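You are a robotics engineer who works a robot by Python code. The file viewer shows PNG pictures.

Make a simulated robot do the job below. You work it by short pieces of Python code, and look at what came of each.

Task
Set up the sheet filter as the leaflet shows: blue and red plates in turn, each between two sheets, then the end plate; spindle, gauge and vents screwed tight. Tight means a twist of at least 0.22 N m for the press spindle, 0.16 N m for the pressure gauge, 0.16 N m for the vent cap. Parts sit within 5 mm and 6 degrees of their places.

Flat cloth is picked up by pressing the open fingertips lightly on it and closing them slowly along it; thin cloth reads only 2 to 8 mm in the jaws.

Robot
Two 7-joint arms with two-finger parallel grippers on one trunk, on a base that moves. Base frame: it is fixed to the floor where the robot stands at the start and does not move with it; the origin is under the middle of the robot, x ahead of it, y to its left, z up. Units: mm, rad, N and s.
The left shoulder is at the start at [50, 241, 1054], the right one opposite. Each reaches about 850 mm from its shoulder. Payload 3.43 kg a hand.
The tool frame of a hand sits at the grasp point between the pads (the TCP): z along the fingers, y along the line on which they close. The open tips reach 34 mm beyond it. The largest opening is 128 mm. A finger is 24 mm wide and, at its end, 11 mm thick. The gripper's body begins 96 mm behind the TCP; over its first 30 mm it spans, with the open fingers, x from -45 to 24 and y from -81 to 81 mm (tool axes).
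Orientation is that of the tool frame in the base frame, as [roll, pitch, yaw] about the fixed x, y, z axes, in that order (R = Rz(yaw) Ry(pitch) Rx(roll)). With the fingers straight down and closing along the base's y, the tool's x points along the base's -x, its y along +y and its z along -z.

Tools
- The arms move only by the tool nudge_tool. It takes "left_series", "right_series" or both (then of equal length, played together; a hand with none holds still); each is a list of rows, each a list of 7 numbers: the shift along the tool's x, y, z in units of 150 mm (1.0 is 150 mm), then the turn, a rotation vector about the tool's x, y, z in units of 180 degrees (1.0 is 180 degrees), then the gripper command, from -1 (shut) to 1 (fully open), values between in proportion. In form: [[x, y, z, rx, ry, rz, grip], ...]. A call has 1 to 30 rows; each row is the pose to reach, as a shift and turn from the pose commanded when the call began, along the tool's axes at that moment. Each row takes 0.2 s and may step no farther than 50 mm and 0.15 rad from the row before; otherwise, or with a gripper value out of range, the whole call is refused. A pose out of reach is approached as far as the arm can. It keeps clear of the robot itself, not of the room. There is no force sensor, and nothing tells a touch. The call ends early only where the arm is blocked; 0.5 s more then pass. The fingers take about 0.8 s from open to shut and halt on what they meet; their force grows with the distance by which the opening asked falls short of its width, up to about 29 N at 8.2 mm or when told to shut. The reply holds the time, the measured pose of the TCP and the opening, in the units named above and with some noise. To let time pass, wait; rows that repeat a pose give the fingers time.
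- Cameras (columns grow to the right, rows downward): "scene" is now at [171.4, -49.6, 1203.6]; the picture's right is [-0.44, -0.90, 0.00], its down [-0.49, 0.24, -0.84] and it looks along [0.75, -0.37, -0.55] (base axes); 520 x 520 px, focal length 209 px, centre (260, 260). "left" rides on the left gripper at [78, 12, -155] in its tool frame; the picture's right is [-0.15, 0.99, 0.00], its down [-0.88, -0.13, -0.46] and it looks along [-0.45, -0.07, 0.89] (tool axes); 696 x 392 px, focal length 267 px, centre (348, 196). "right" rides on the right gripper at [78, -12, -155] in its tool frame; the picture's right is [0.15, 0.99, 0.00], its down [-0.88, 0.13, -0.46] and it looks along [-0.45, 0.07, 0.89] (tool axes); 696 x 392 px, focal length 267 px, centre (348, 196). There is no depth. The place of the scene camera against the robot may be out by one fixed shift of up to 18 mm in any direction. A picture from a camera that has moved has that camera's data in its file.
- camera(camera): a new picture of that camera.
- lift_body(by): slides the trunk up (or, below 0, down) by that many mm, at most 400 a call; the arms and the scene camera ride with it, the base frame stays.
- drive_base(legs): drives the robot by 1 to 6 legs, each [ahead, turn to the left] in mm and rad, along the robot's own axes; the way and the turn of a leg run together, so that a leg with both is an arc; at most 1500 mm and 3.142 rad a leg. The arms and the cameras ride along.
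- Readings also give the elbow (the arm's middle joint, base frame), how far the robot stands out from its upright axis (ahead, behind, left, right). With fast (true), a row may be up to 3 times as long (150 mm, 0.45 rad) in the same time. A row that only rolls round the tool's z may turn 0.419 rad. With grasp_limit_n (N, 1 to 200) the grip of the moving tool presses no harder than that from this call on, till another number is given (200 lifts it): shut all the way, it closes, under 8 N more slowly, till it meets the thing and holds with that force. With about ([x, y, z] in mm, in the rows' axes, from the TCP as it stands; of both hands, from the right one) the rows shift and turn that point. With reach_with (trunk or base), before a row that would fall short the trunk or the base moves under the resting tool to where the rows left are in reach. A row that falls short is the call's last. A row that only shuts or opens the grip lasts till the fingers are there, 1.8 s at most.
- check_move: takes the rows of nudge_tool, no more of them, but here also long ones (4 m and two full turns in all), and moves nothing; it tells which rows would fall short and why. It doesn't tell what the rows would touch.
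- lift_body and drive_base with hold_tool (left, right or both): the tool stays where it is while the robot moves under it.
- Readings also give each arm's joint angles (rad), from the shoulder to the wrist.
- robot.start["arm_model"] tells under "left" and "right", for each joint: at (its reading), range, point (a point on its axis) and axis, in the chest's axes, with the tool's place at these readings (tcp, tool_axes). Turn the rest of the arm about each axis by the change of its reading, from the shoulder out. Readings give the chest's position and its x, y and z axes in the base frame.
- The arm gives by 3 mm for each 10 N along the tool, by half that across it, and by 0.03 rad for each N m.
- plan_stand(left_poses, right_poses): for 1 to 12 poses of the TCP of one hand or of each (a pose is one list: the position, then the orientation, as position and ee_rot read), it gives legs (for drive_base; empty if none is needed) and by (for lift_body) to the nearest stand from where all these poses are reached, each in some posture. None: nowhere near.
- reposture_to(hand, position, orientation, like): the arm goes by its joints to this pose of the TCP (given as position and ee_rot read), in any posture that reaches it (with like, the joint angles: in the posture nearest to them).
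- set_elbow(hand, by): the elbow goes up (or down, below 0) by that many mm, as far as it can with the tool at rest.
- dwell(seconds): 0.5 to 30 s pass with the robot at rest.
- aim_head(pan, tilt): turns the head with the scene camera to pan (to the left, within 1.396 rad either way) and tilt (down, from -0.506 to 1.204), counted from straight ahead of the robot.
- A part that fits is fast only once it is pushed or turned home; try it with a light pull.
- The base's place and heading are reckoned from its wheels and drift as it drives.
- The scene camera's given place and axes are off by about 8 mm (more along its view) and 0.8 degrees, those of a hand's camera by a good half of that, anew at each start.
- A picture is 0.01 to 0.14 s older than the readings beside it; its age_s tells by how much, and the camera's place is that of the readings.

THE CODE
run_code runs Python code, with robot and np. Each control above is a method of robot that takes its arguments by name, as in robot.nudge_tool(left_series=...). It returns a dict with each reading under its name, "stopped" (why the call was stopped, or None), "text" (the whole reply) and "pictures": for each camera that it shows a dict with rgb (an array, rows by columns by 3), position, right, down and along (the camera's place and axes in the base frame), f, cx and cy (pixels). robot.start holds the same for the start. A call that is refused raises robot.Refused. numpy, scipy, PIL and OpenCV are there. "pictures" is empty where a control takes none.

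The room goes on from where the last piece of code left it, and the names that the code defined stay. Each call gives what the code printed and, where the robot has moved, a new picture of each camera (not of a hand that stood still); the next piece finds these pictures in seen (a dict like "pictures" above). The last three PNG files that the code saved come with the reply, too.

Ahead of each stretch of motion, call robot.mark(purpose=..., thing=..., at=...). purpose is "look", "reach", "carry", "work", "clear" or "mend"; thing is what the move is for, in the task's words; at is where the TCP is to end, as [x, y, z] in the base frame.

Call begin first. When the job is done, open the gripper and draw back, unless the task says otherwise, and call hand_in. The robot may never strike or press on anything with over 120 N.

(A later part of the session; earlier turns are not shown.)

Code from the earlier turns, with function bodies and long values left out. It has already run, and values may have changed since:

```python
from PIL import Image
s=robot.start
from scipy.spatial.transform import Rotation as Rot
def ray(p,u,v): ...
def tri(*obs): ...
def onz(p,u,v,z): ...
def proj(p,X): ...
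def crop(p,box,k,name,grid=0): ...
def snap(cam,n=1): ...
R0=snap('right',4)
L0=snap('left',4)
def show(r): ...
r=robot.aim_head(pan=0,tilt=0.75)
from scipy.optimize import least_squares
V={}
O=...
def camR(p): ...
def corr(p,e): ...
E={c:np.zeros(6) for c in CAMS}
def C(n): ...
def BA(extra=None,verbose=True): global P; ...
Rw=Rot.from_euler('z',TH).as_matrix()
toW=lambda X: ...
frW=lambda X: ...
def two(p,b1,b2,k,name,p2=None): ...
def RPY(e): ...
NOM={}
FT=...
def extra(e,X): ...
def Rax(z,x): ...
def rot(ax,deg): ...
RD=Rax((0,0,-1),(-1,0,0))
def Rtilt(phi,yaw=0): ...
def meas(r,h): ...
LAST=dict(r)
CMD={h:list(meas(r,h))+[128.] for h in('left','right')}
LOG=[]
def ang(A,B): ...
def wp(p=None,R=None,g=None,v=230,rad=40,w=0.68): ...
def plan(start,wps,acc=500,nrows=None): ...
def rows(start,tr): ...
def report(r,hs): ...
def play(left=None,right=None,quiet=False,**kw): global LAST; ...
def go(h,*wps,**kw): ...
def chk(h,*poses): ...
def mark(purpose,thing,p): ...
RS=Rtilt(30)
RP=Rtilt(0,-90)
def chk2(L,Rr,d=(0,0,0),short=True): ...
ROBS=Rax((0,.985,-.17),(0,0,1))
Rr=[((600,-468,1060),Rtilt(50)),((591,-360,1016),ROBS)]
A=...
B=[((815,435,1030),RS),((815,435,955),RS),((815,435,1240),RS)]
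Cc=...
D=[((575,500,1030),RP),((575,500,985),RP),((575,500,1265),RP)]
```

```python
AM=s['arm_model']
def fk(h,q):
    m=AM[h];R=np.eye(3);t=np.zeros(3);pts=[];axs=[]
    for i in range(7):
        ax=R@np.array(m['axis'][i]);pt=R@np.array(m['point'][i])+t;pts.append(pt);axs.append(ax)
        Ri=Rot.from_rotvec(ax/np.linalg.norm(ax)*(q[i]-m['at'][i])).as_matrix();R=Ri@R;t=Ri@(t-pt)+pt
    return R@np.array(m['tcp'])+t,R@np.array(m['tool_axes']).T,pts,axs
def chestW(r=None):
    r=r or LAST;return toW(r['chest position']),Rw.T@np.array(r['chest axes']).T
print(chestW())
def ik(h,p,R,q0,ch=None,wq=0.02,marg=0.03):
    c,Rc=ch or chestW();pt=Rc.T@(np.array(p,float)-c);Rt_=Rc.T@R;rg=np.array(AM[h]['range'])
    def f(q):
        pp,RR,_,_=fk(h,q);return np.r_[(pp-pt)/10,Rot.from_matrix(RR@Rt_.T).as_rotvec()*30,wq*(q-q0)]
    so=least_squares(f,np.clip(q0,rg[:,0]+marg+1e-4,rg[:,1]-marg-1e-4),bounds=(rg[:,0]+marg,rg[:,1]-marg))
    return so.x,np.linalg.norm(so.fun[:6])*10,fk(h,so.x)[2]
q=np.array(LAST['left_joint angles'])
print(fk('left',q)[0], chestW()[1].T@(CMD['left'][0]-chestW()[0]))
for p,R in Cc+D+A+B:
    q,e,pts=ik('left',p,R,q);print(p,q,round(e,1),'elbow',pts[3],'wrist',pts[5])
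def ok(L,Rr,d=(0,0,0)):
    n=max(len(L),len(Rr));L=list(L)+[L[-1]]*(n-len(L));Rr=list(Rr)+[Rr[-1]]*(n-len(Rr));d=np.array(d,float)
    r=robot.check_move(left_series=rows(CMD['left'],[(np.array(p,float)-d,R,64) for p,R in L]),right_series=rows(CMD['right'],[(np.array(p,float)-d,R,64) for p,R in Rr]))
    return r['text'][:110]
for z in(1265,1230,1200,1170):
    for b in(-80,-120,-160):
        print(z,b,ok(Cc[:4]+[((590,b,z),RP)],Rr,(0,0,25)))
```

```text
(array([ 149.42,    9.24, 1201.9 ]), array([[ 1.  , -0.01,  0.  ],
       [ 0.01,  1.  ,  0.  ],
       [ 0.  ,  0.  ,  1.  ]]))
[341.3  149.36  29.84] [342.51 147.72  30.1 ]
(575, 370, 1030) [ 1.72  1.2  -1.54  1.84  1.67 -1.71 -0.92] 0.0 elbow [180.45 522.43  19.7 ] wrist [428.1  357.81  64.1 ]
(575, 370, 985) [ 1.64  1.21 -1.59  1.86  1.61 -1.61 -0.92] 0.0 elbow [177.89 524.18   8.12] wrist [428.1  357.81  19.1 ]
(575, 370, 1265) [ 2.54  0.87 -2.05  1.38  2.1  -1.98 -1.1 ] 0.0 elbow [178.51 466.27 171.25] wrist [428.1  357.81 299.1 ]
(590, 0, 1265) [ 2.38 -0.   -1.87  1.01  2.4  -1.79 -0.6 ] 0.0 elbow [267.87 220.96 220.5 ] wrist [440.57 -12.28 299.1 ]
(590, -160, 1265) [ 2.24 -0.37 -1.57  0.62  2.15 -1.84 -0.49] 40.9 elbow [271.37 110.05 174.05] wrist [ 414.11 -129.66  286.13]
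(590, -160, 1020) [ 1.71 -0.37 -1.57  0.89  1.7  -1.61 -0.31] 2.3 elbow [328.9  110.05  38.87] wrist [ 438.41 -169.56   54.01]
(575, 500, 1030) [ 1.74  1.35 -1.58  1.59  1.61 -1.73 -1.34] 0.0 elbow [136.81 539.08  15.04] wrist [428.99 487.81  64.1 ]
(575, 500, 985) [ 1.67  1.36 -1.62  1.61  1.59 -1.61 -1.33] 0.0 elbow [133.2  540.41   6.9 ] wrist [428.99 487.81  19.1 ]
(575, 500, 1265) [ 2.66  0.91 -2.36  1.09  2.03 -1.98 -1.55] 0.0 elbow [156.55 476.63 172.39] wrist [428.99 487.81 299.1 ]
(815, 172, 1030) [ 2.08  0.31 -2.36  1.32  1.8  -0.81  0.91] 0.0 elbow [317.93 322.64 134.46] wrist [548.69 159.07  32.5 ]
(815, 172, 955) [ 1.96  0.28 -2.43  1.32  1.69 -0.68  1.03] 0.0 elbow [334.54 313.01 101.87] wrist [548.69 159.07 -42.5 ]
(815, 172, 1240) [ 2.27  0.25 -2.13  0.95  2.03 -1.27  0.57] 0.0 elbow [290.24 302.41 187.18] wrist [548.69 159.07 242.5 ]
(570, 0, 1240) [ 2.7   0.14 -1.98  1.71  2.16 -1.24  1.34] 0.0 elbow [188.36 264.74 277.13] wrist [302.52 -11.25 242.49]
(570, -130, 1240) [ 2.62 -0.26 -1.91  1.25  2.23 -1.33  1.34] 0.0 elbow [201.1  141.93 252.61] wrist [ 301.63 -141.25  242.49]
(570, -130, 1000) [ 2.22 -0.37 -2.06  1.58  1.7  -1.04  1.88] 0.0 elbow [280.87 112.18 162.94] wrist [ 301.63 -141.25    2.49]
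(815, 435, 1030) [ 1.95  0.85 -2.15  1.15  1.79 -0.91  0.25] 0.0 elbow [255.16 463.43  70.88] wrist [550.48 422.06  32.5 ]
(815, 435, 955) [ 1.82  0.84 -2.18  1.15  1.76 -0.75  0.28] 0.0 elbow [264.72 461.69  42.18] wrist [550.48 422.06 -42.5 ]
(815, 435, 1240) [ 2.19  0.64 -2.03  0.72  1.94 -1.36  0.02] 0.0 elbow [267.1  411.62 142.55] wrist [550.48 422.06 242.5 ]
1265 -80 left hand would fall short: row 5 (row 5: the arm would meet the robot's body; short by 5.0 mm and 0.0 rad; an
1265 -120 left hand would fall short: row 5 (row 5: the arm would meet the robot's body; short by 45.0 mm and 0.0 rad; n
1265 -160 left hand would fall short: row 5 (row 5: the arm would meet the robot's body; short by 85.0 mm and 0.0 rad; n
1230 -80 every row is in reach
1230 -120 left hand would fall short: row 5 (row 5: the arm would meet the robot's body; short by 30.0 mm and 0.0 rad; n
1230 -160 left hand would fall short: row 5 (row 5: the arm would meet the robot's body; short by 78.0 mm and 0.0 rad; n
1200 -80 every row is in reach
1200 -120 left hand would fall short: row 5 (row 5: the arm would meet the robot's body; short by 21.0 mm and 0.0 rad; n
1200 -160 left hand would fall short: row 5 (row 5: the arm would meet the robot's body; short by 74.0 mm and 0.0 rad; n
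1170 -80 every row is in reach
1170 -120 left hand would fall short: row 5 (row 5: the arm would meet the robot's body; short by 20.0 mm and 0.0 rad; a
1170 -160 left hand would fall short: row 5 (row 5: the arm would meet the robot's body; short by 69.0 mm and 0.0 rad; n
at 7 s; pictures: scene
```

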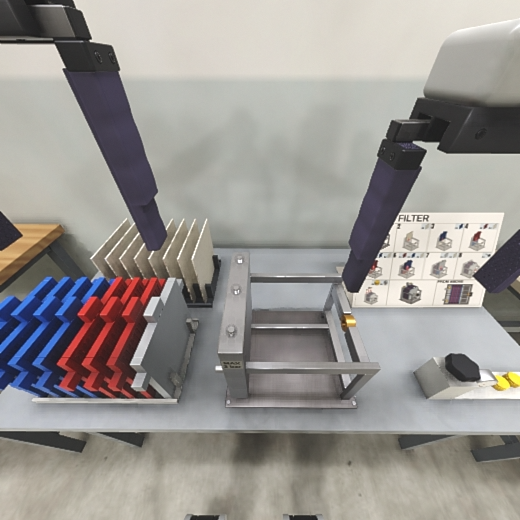

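```python
c0=np.array([149.4,9.2,0])
def emu(poses,turn,dz=25):
    T=rot('z',-np.degrees(turn));return [(T@(np.array(p,float)-c0)+c0-[0,0,dz],T@R) for p,R in poses]
def ok2(L,Rr,turn):
    L=emu(L,turn);Rr=emu(Rr,turn)
    return ok(L,Rr)
RPARK=rot('x',20)@Rtilt(0,0)
print(RPARK)
Rr=[((560,-480,1080),Rtilt(50,0)),((560,-380,1090),RPARK)]
A2=A[:4]+[((570,-145,1240),RS),((570,-145,1000),RS),((570,-145,1100),RS)]+Cc
for turn in(-0.2,-0.3,-0.4):
    print(turn)
    for L in(A,B+A[3:],A2,D+Cc[3:]): print('  ',ok2(L,Rr,turn))
```

```text
[[-1.    0.    0.  ]
 [ 0.    0.94  0.34]
 [ 0.    0.34 -0.94]]
-0.2
   every row is in reach
   every row is in reach
   left hand would fall short: row 12 (row 12: the arm would meet the robot's body; short by 13.0 mm and 0.0 rad;
   left hand would fall short: row 3, 4, 5, 6 (row 3: joint 6 at its end (1 is at the shoulder); short by 137.0 m
-0.3
   every row is in reach
   every row is in reach
   left hand would fall short: row 11, 12, 13 (row 11: joint 2 at its end (1 is at the shoulder); short by 38.0 m
   left hand would fall short: row 4, 5, 6 (row 4: joint 2 at its end (1 is at the shoulder); short by 39.0 mm an
-0.4
   every row is in reach
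   every row is in reach
   left hand would fall short: row 12, 13 (row 12: joint 2 at its end (1 is at the shoulder); short by 154.0 mm a
   left hand would fall short: row 1, 2, 3, 4 (row 1: joint 6 at its end (1 is at the shoulder); short by 275.0 m
at 7 s; pictures: scene
```

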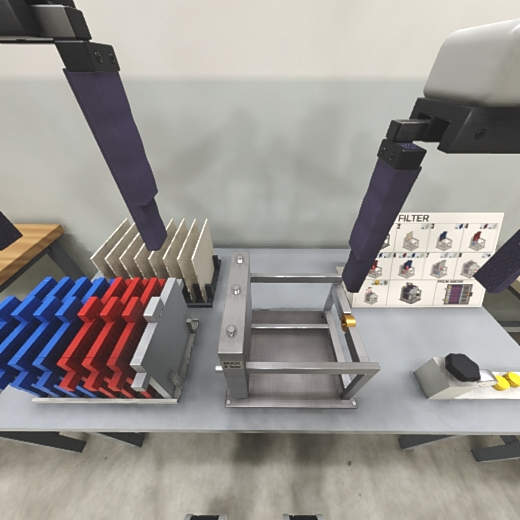

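```python
def ok3(L,d,turn=0):
    d=np.array(d,float)
    L=emu([(np.array(p,float)-[d[0],d[1],0],R) for p,R in L],turn,d[2])
    Rr=[((480,-420,1150),RD)]
    return ok(L,Rr)
RPp=rot('y',-10)@RP
T1=[((815,435,1030),Rtilt(38)),((815,435,955),Rtilt(38)),((815,435,1240),Rtilt(38)),((570,0,1240),Rtilt(38)),((570,0,1000),Rtilt(38))]
T2=[((815,172,1030),Rtilt(38)),((815,172,955),Rtilt(38)),((815,172,1240),Rtilt(38)),((570,-140,1240),Rtilt(38)),((570,-140,1000),Rtilt(38)),((570,-140,1080),Rtilt(38)),
    ((575,204,1070),RP),((575,204,988),RP),((575,204,1265),RP),((590,-165,1265),RP),((590,-165,1020),RP)]
T3=[((575,500,1070),RP),((575,500,988),RP),((575,500,1265),RP),((590,-20,1265),RP),((590,-20,1020),RP)]
T4=[((575,370,1070),RP),((575,370,988),RP),((575,370,1265),RP),((590,-140,1265),RP),((590,-140,1020),RP)]
for d,turn in(((0,-110,25),0),((-30,-110,25),0),((0,-90,25),0),((-30,-60,25),-0.15),((-50,0,25),-0.3),((-70,0,25),-0.35),((-40,-110,25),-0.1)):
    print(d,turn)
    for L in(T1,T2,T3,T4): print('  ',ok3(L,d,turn))
```

```text
(0, -110, 25) 0
   every row is in reach
   every row is in reach
   every row is in reach
   every row is in reach
(-30, -110, 25) 0
   left hand would fall short: row 3 (row 3: the arm is stretched; short by 9.0 mm and 0.0 rad; another posture o
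   every row is in reach
   every row is in reach
   every row is in reach
(0, -90, 25) 0
   every row is in reach
   every row is in reach
   every row is in reach
   every row is in reach
(-30, -60, 25) -0.15
   every row is in reach
   every row is in reach
   every row is in reach
   every row is in reach
(-50, 0, 25) -0.3
   every row is in reach
   every row is in reach
   left hand would fall short: row 4, 5 (row 4: joint 2 at its end (1 is at the shoulder); short by 76.0 mm and 0
   left hand would fall short: row 3 (row 3: joint 1, 6 at its end (1 is at the shoulder); short by 35.0 mm and 0
(-70, 0, 25) -0.35
   every row is in reach
   every row is in reach
   left hand would fall short: row 1, 2, 4, 5 (row 1: joint 1, 6 at its end (1 is at the shoulder); short by 199.
   left hand would fall short: row 3 (row 3: joint 1, 6 at its end (1 is at the shoulder); short by 82.0 mm and 0
(-40, -110, 25) -0.1
   every row is in reach
   every row is in reach
   every row is in reach
   every row is in reach
at 7 s; pictures: scene
```

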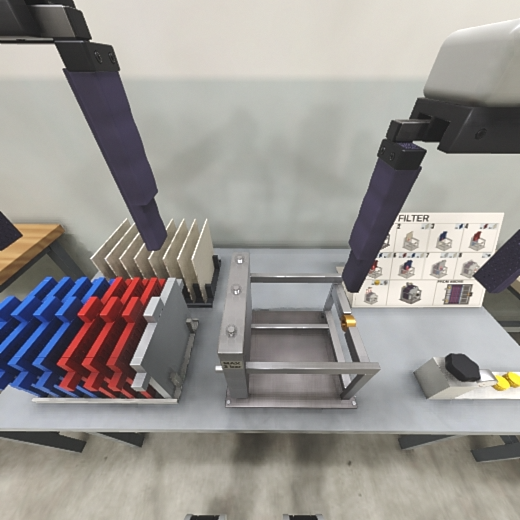

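```python
for d,turn in(((5,-100,0),0),((15,-95,0),0)):
    print(d,turn)
    for L in(T1,T2,T3,T4): print('  ',ok3(L,d,turn))
```

```text
(5, -100, 0) 0
   every row is in reach
   every row is in reach
   every row is in reach
   every row is in reach
(15, -95, 0) 0
   every row is in reach
   every row is in reach
   every row is in reach
   every row is in reach
at 7 s; pictures: scene
```

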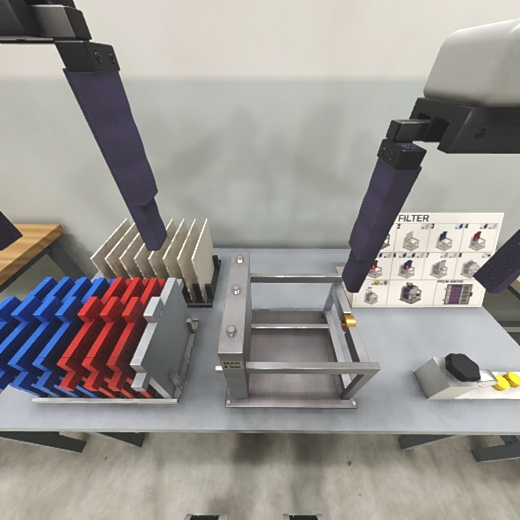

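```python
mark('reach','stand for the sheets and plates',(500,60,1232))
r=robot.drive_base(legs=[[-40,0.8],[-97,0],[-40,-0.805],[148,0]]);show(r)
LAST=dict(r)
for h in CMD: CMD[h]=list(meas(r,h))+[128.]
print(chestW(),CMD)
S3=snap('scene',8);R3=snap('right',8);L3=snap('left',8)
```

```text
stopped None
time 13.1
left_position [467.2, -187.1, 1231.2]
left_ee_rot [-3.141, 0.001, 2.644]
left_opening 128.1
left_joint angles [2.086, 0.637, -1.288, 1.826, 2.169, -1.991, 1.381]
left_elbow [529.3, 73.7, 1335.6]
right_position [301.0, -466.3, 1188.5]
right_ee_rot [3.14, 0.0, 2.644]
right_opening 127.8
right_joint angles [1.899, 0.745, -1.157, 2.002, -1.04, 2.012, -1.71]
right_elbow [126.9, -671.9, 1288.8]
trunk travel left (down, up) [-373.0, 28.0]
robot x, y, heading [95.9, -155.2, -0.495]
stands out [387.0, 280.0, 476.0, 506.0]
chest position [95.5, -155.4, 1201.5]
chest axes [[0.8785, -0.4778, -0.0006], [0.4778, 0.8785, 0.0], [0.0005, -0.0003, 1.0]]
head pan, tilt [0.0, 0.752]
(array([ 156.47,  -93.74, 1201.5 ]), array([[ 1.  ,  0.02,  0.  ],
       [-0.02,  1.  , -0.  ],
       [-0.  ,  0.  ,  1.  ]])) {'left': [array([ 500.8 ,   49.79, 1231.2 ]), array([[-1.  ,  0.02,  0.  ],
       [ 0.02,  1.  , -0.  ],
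       [-0.  , -0.  , -1.  ]]), 128.0], 'right': [array([ 482.31, -274.61, 1188.5 ]), array([[-1.  ,  0.02,  0.  ],
       [ 0.02,  1.  ,  0.  ],
       [ 0.  ,  0.  , -1.  ]]), 128.0]}
at 13 s; pictures: scene, right, left
```

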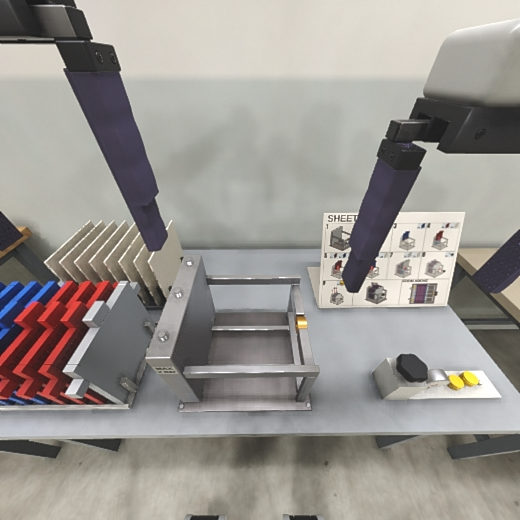

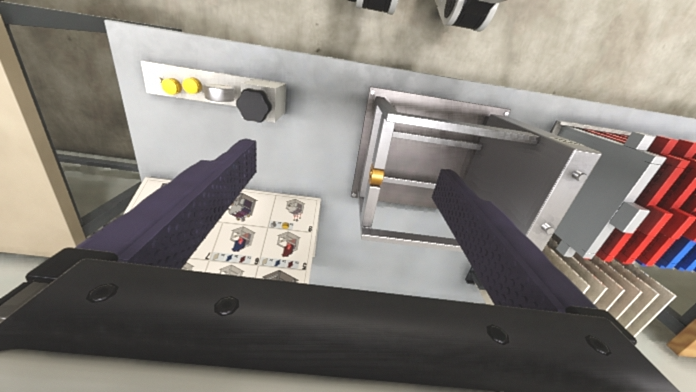

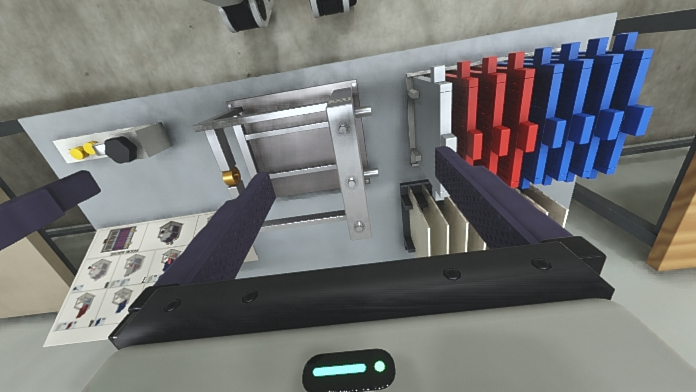

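```python
def onplane(p,u,v,ax,val):
    o,d=ray(p,u,v);return o+d*(val-o[ax])/d[ax]
cr=corr(NOM['right'],E['right'])
for uv in((255.8,140.3),(246,138.6),(238,141),(228,150),(212,160.5),(201,160),(180,174),(140,202),(100,229)):
    print(uv,onplane(cr,*uv,0,12),onplane(cr,*uv,0,10))
crop(L3,(180,60,400,260),6,'a.png',10)
crop(R3,(340,70,620,270),5,'b.png',10)
crop(S3,(130,230,340,420),6.5,'c.png',10)
```

```text
(255.8, 140.3) [ 12.   -64.1   32.89] [ 10.   -65.94  38.93]
(246, 138.6) [ 12.   -70.63  33.27] [ 10.   -72.7   39.32]
(238, 141) [ 12.   -73.23  26.05] [ 10.   -75.39  31.84]
(228, 150) [ 12.   -72.28   7.78] [ 10.   -74.41  12.94]
(212, 160.5) [ 12.   -73.22 -10.41] [ 10.   -75.38  -5.88]
(201, 160) [ 12.   -78.08 -11.82] [ 10.   -80.41  -7.34]
(180, 174) [ 12.   -78.34 -30.45] [ 10.   -80.68 -26.61]
(140, 202) [ 12.   -78.13 -56.62] [ 10.   -80.46 -53.68]
(100, 229) [ 12.   -78.34 -73.85] [ 10.   -80.68 -71.51]
at 13 s; pictures: a.png, b.png, c.png
```

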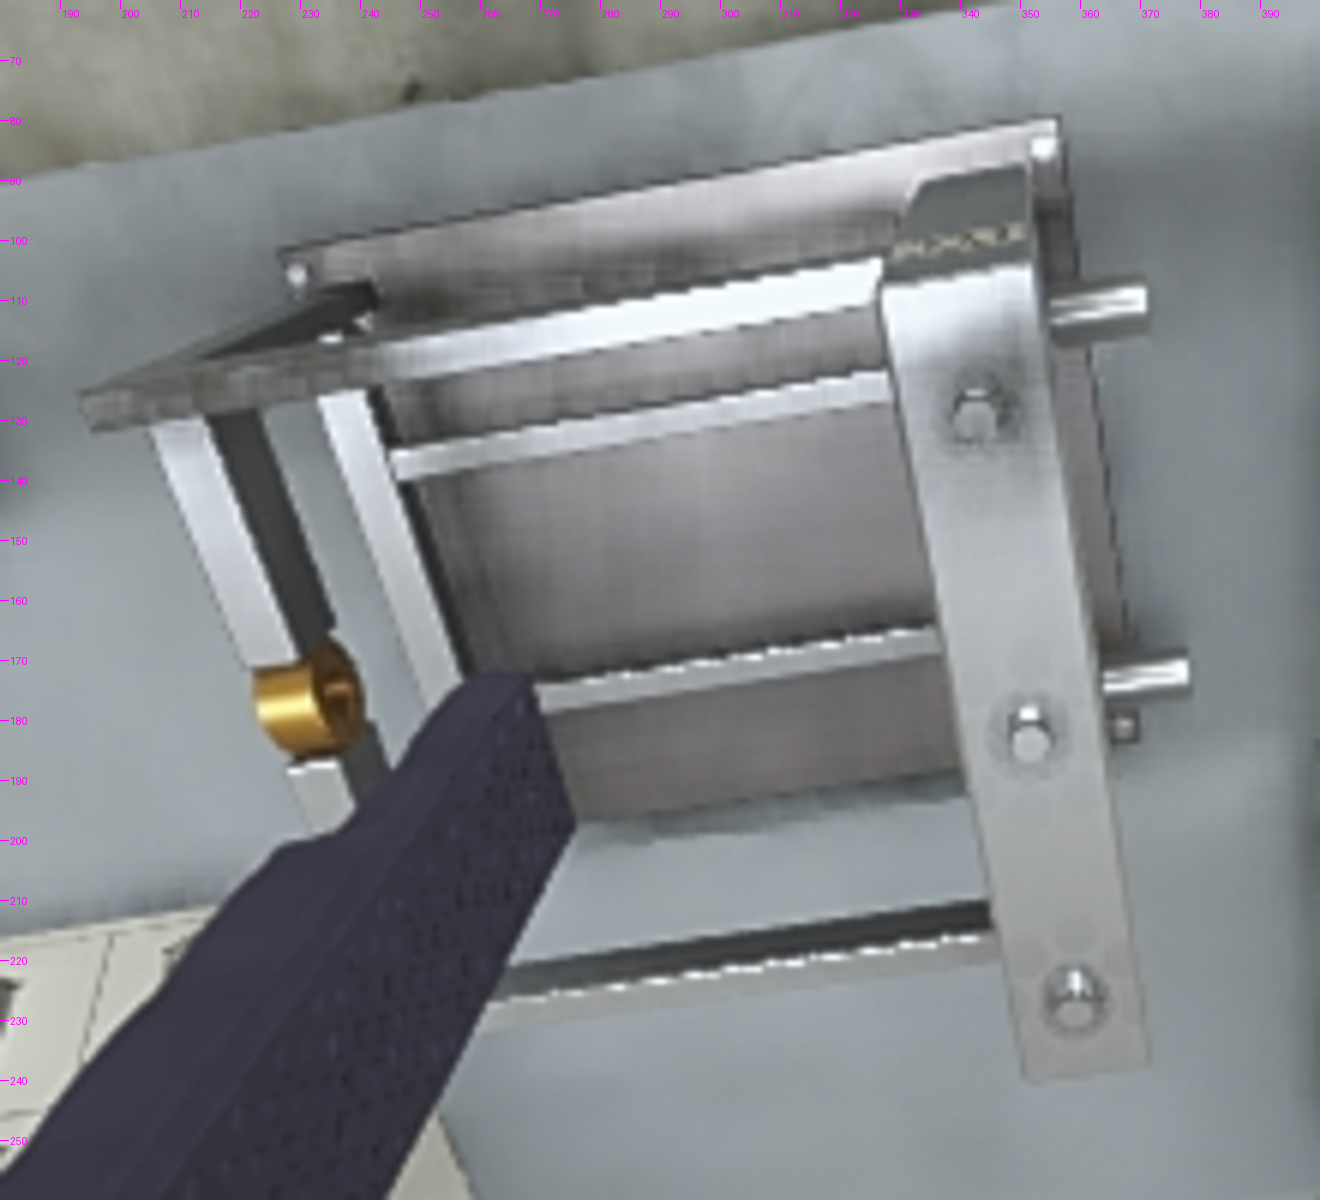

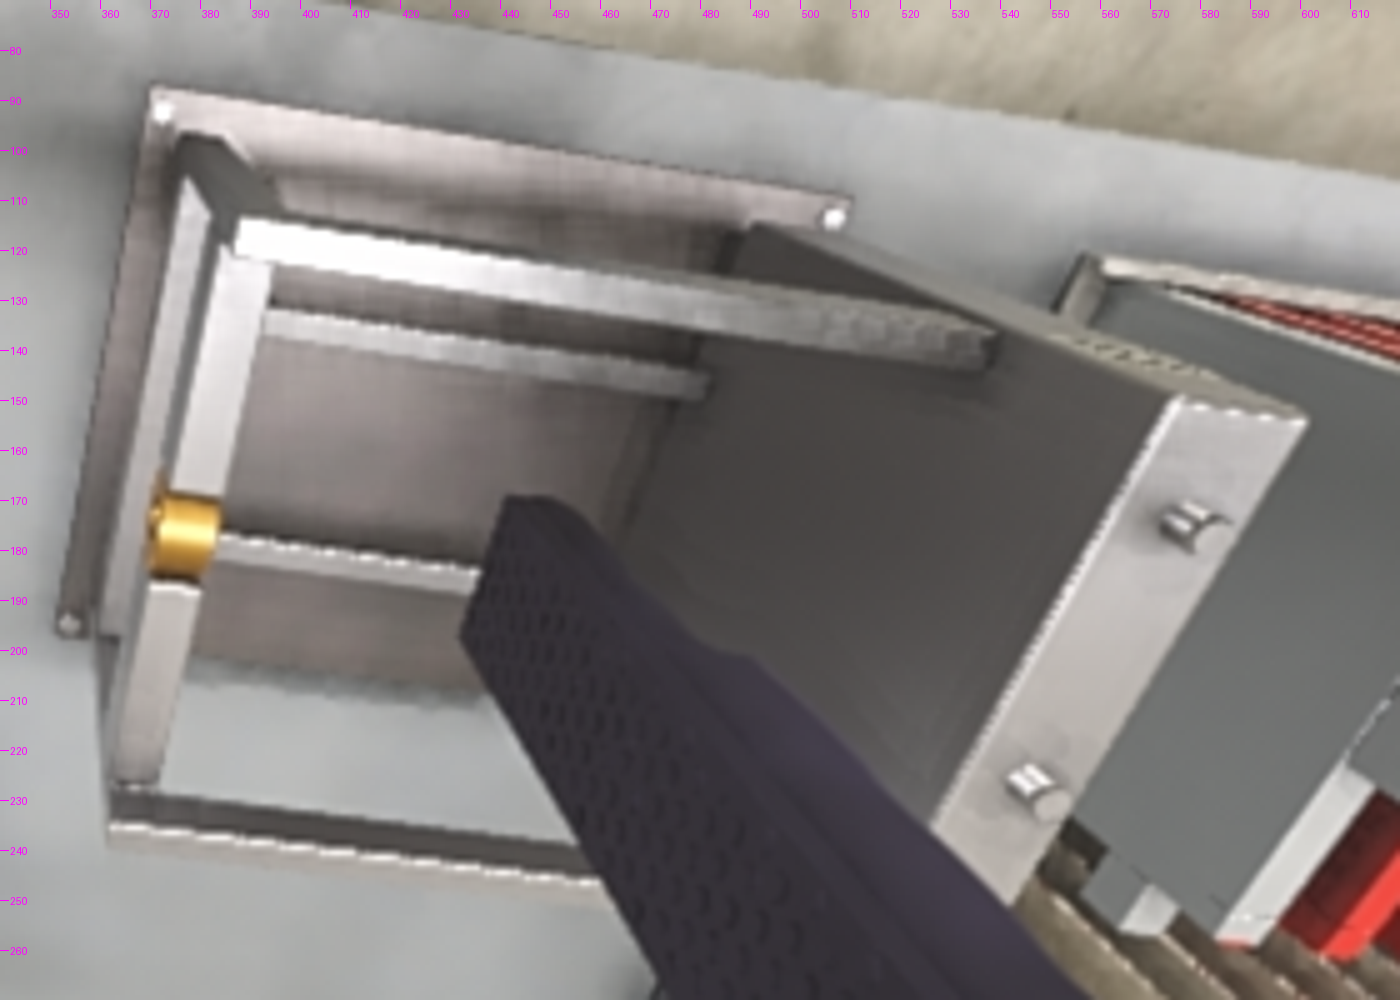

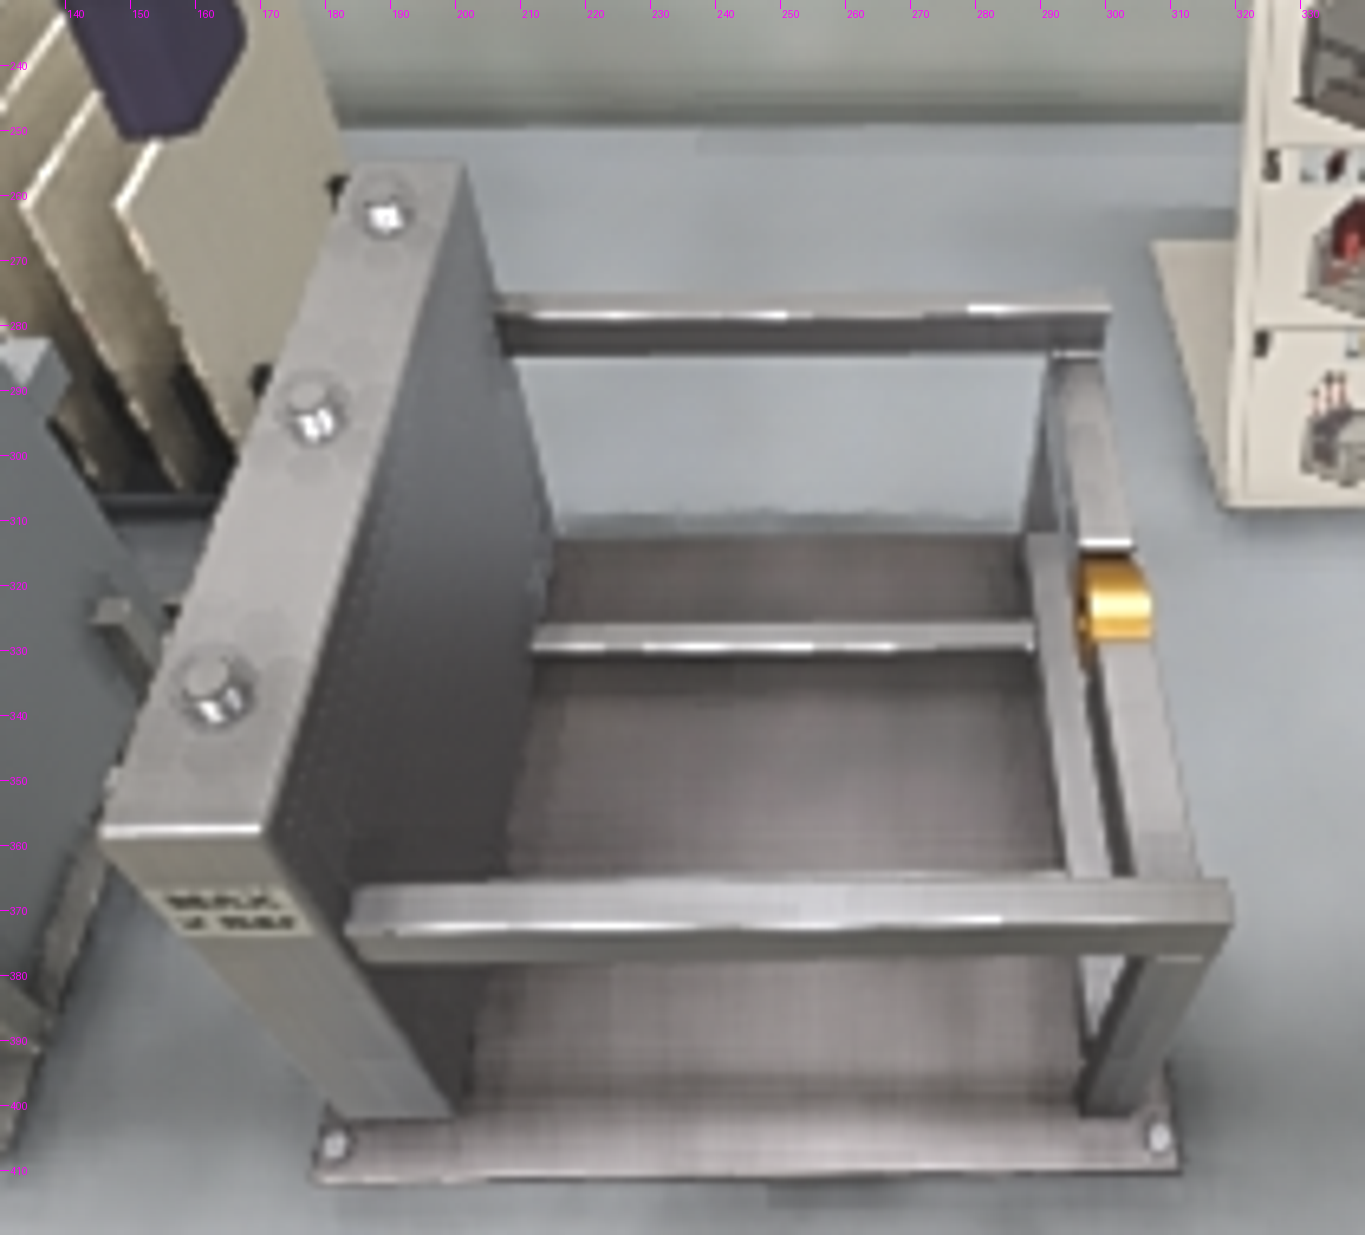

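```python
V['S3']=('scene',S3);V['R3']=('right',R3);V['L3']=('left',L3)
def add(view,box,k,**pts):
    for n,(x,y) in pts.items(): O.setdefault(n,{})[view]=(box[0]+x/k,box[1]+y/k)
add('L3',(180,60),6,boltFL=(1043,147),boltFR=(296,273),hFL=(1034,263),hFR=(882,288),hBL=(1150,1063),hBR=(1027,1083),s1=(978,417),s2=(1032,742),s3=(1075,1010),railF_R_f=(79,393),railF_R_b=(92,432),barF_R_f=(389,452),boltBL=(1124,726))
add('R3',(340,70),5,boltFL=(834,217),boltFR=(163,111),hFL=(1308,418),hFR=(1173,395),s1=(1212,538),s2=(1050,803),railF_R_f=(238,217),railF_R_b=(233,254),railF_L_f=(997,335),railF_L_b=(982,371),barF_R_f=(268,308),barB_R_f=(220,535),boltBR=(69,624),railB_R_f=(108,825))
add('S3',(130,230),6.5,boltFL=(335,1143),boltFR=(1160,1137),hFL=(100,833),hFR=(265,831),hBL=(355,163),hBR=(463,163),s1=(207,678),s2=(311,398),s3=(383,194),railF_R_f=(1232,922),railF_R_b=(1225,881),railF_L_f=(346,931),railF_L_b=(357,888),railB_L_f=(492,315),railB_R_f=(1111,310),barB_R_f=(1035,645),barB_L_f=(531,648),sh1F=(118,206),sh2F=(23,204))
add('L2',(120,70),6,boltBL=(1238,716))
RS=Rtilt(38)
RL=Rtilt(50)
ROB=rot('x',25)@Rtilt(0,0)
print(ok([((790,172,1090),RS),((800,172,1040),RS)],[((655,-490,1050),RL),((570,-370,1090),ROB)]))
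print(ok([((790,172,1090),RS),((800,172,1040),RS)],[((655,-490,1050),RL),((591,-360,1016),ROBS)]))
```

```text
every row is in reach
every row is in reach
at 13 s; pictures: scene
```

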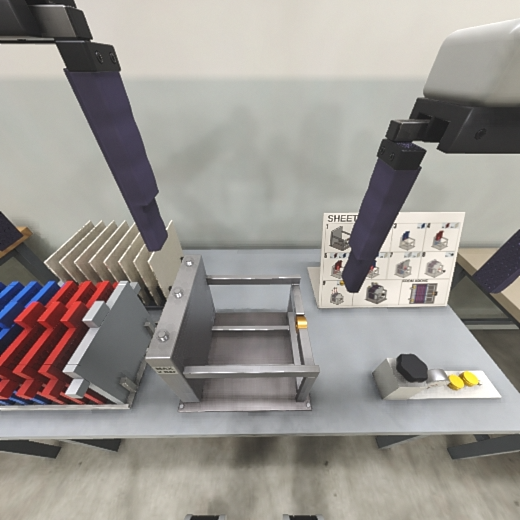

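```python
mark('reach','first sheet (left hand); leaflet (right hand)',(800,172,1030))
tl=plan(CMD['left'],[wp((800,172,1030),RS,26)])
tr=plan(CMD['right'],[wp((655,-490,1050),RL)],nrows=len(tl))
print(len(tl),len(tr))
r=play(left=tl,right=tr)
S4=snap('scene',6);R4=snap('right',8);L4=snap('left',8)
Image.fromarray(R4['rgb']).rotate(180).crop((130,100,600,392)).resize((1410,876),Image.LANCZOS).save('a.png')
```

```text
11 11
left t=15.9 W=[ 800.7   170.18 1029.4 ] dp=[ 0.7  -1.82 -0.6 ] dR(mrad,W)=[-2.04  1.23 -2.19] open=25.7 q=[1.705, 0.873, -1.723, 1.639, 1.145, -1.066, 0.92] chest=1205.5
right t=15.9 W=[ 653.97 -490.43 1050.5 ] dp=[-1.03 -0.43  0.5 ] dR(mrad,W)=[-1.68  3.66  2.42] open=127.8 q=[1.517, 1.573, -1.524, 2.199, -2.169, 0.887, -2.32] chest=1205.5
at 16 s; pictures: scene, right, left, a.png
```

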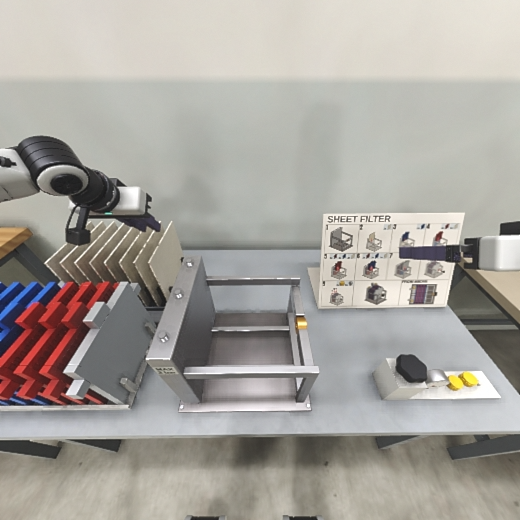

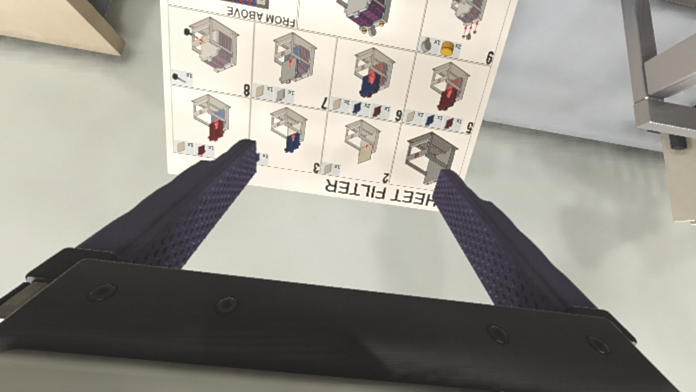

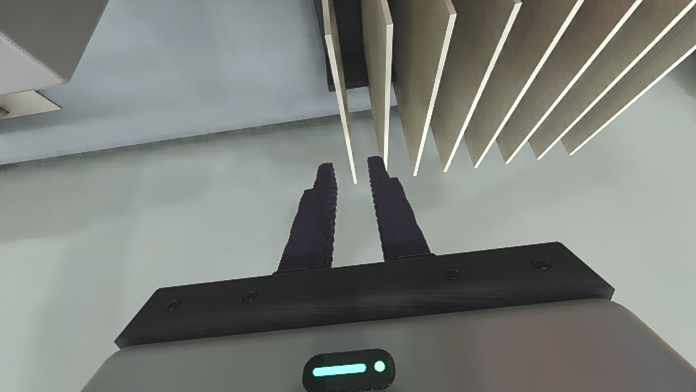

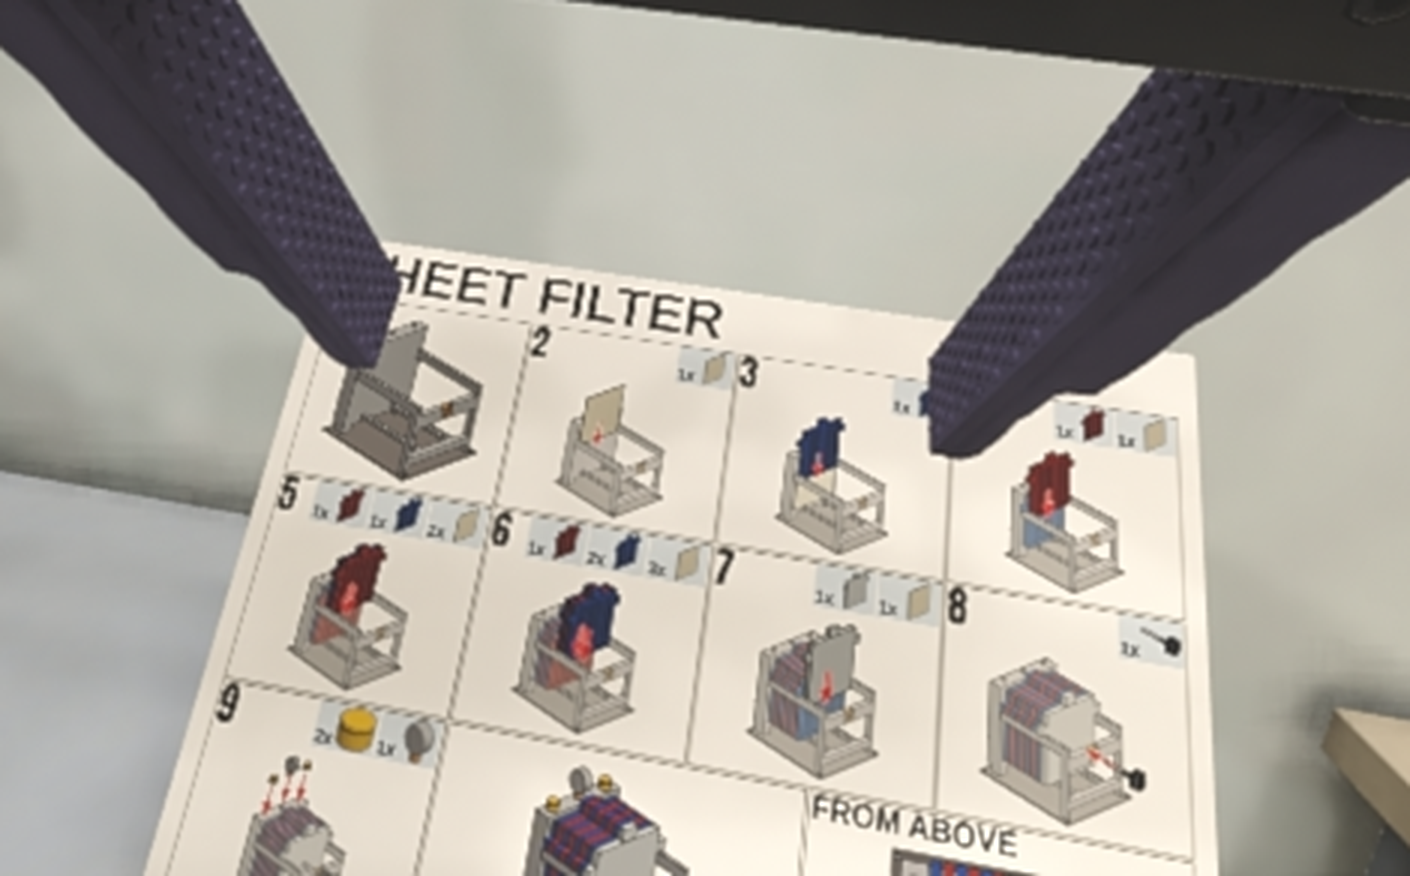

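```python
crop(L4,(300,0,600,200),5,'a.png',10)
crop(S4,(30,205,200,315),8,'b.png',10)
crop(L3,(390,20,660,260),5,'c.png',10)
```

```text
at 16 s; pictures: a.png, b.png, c.png
```

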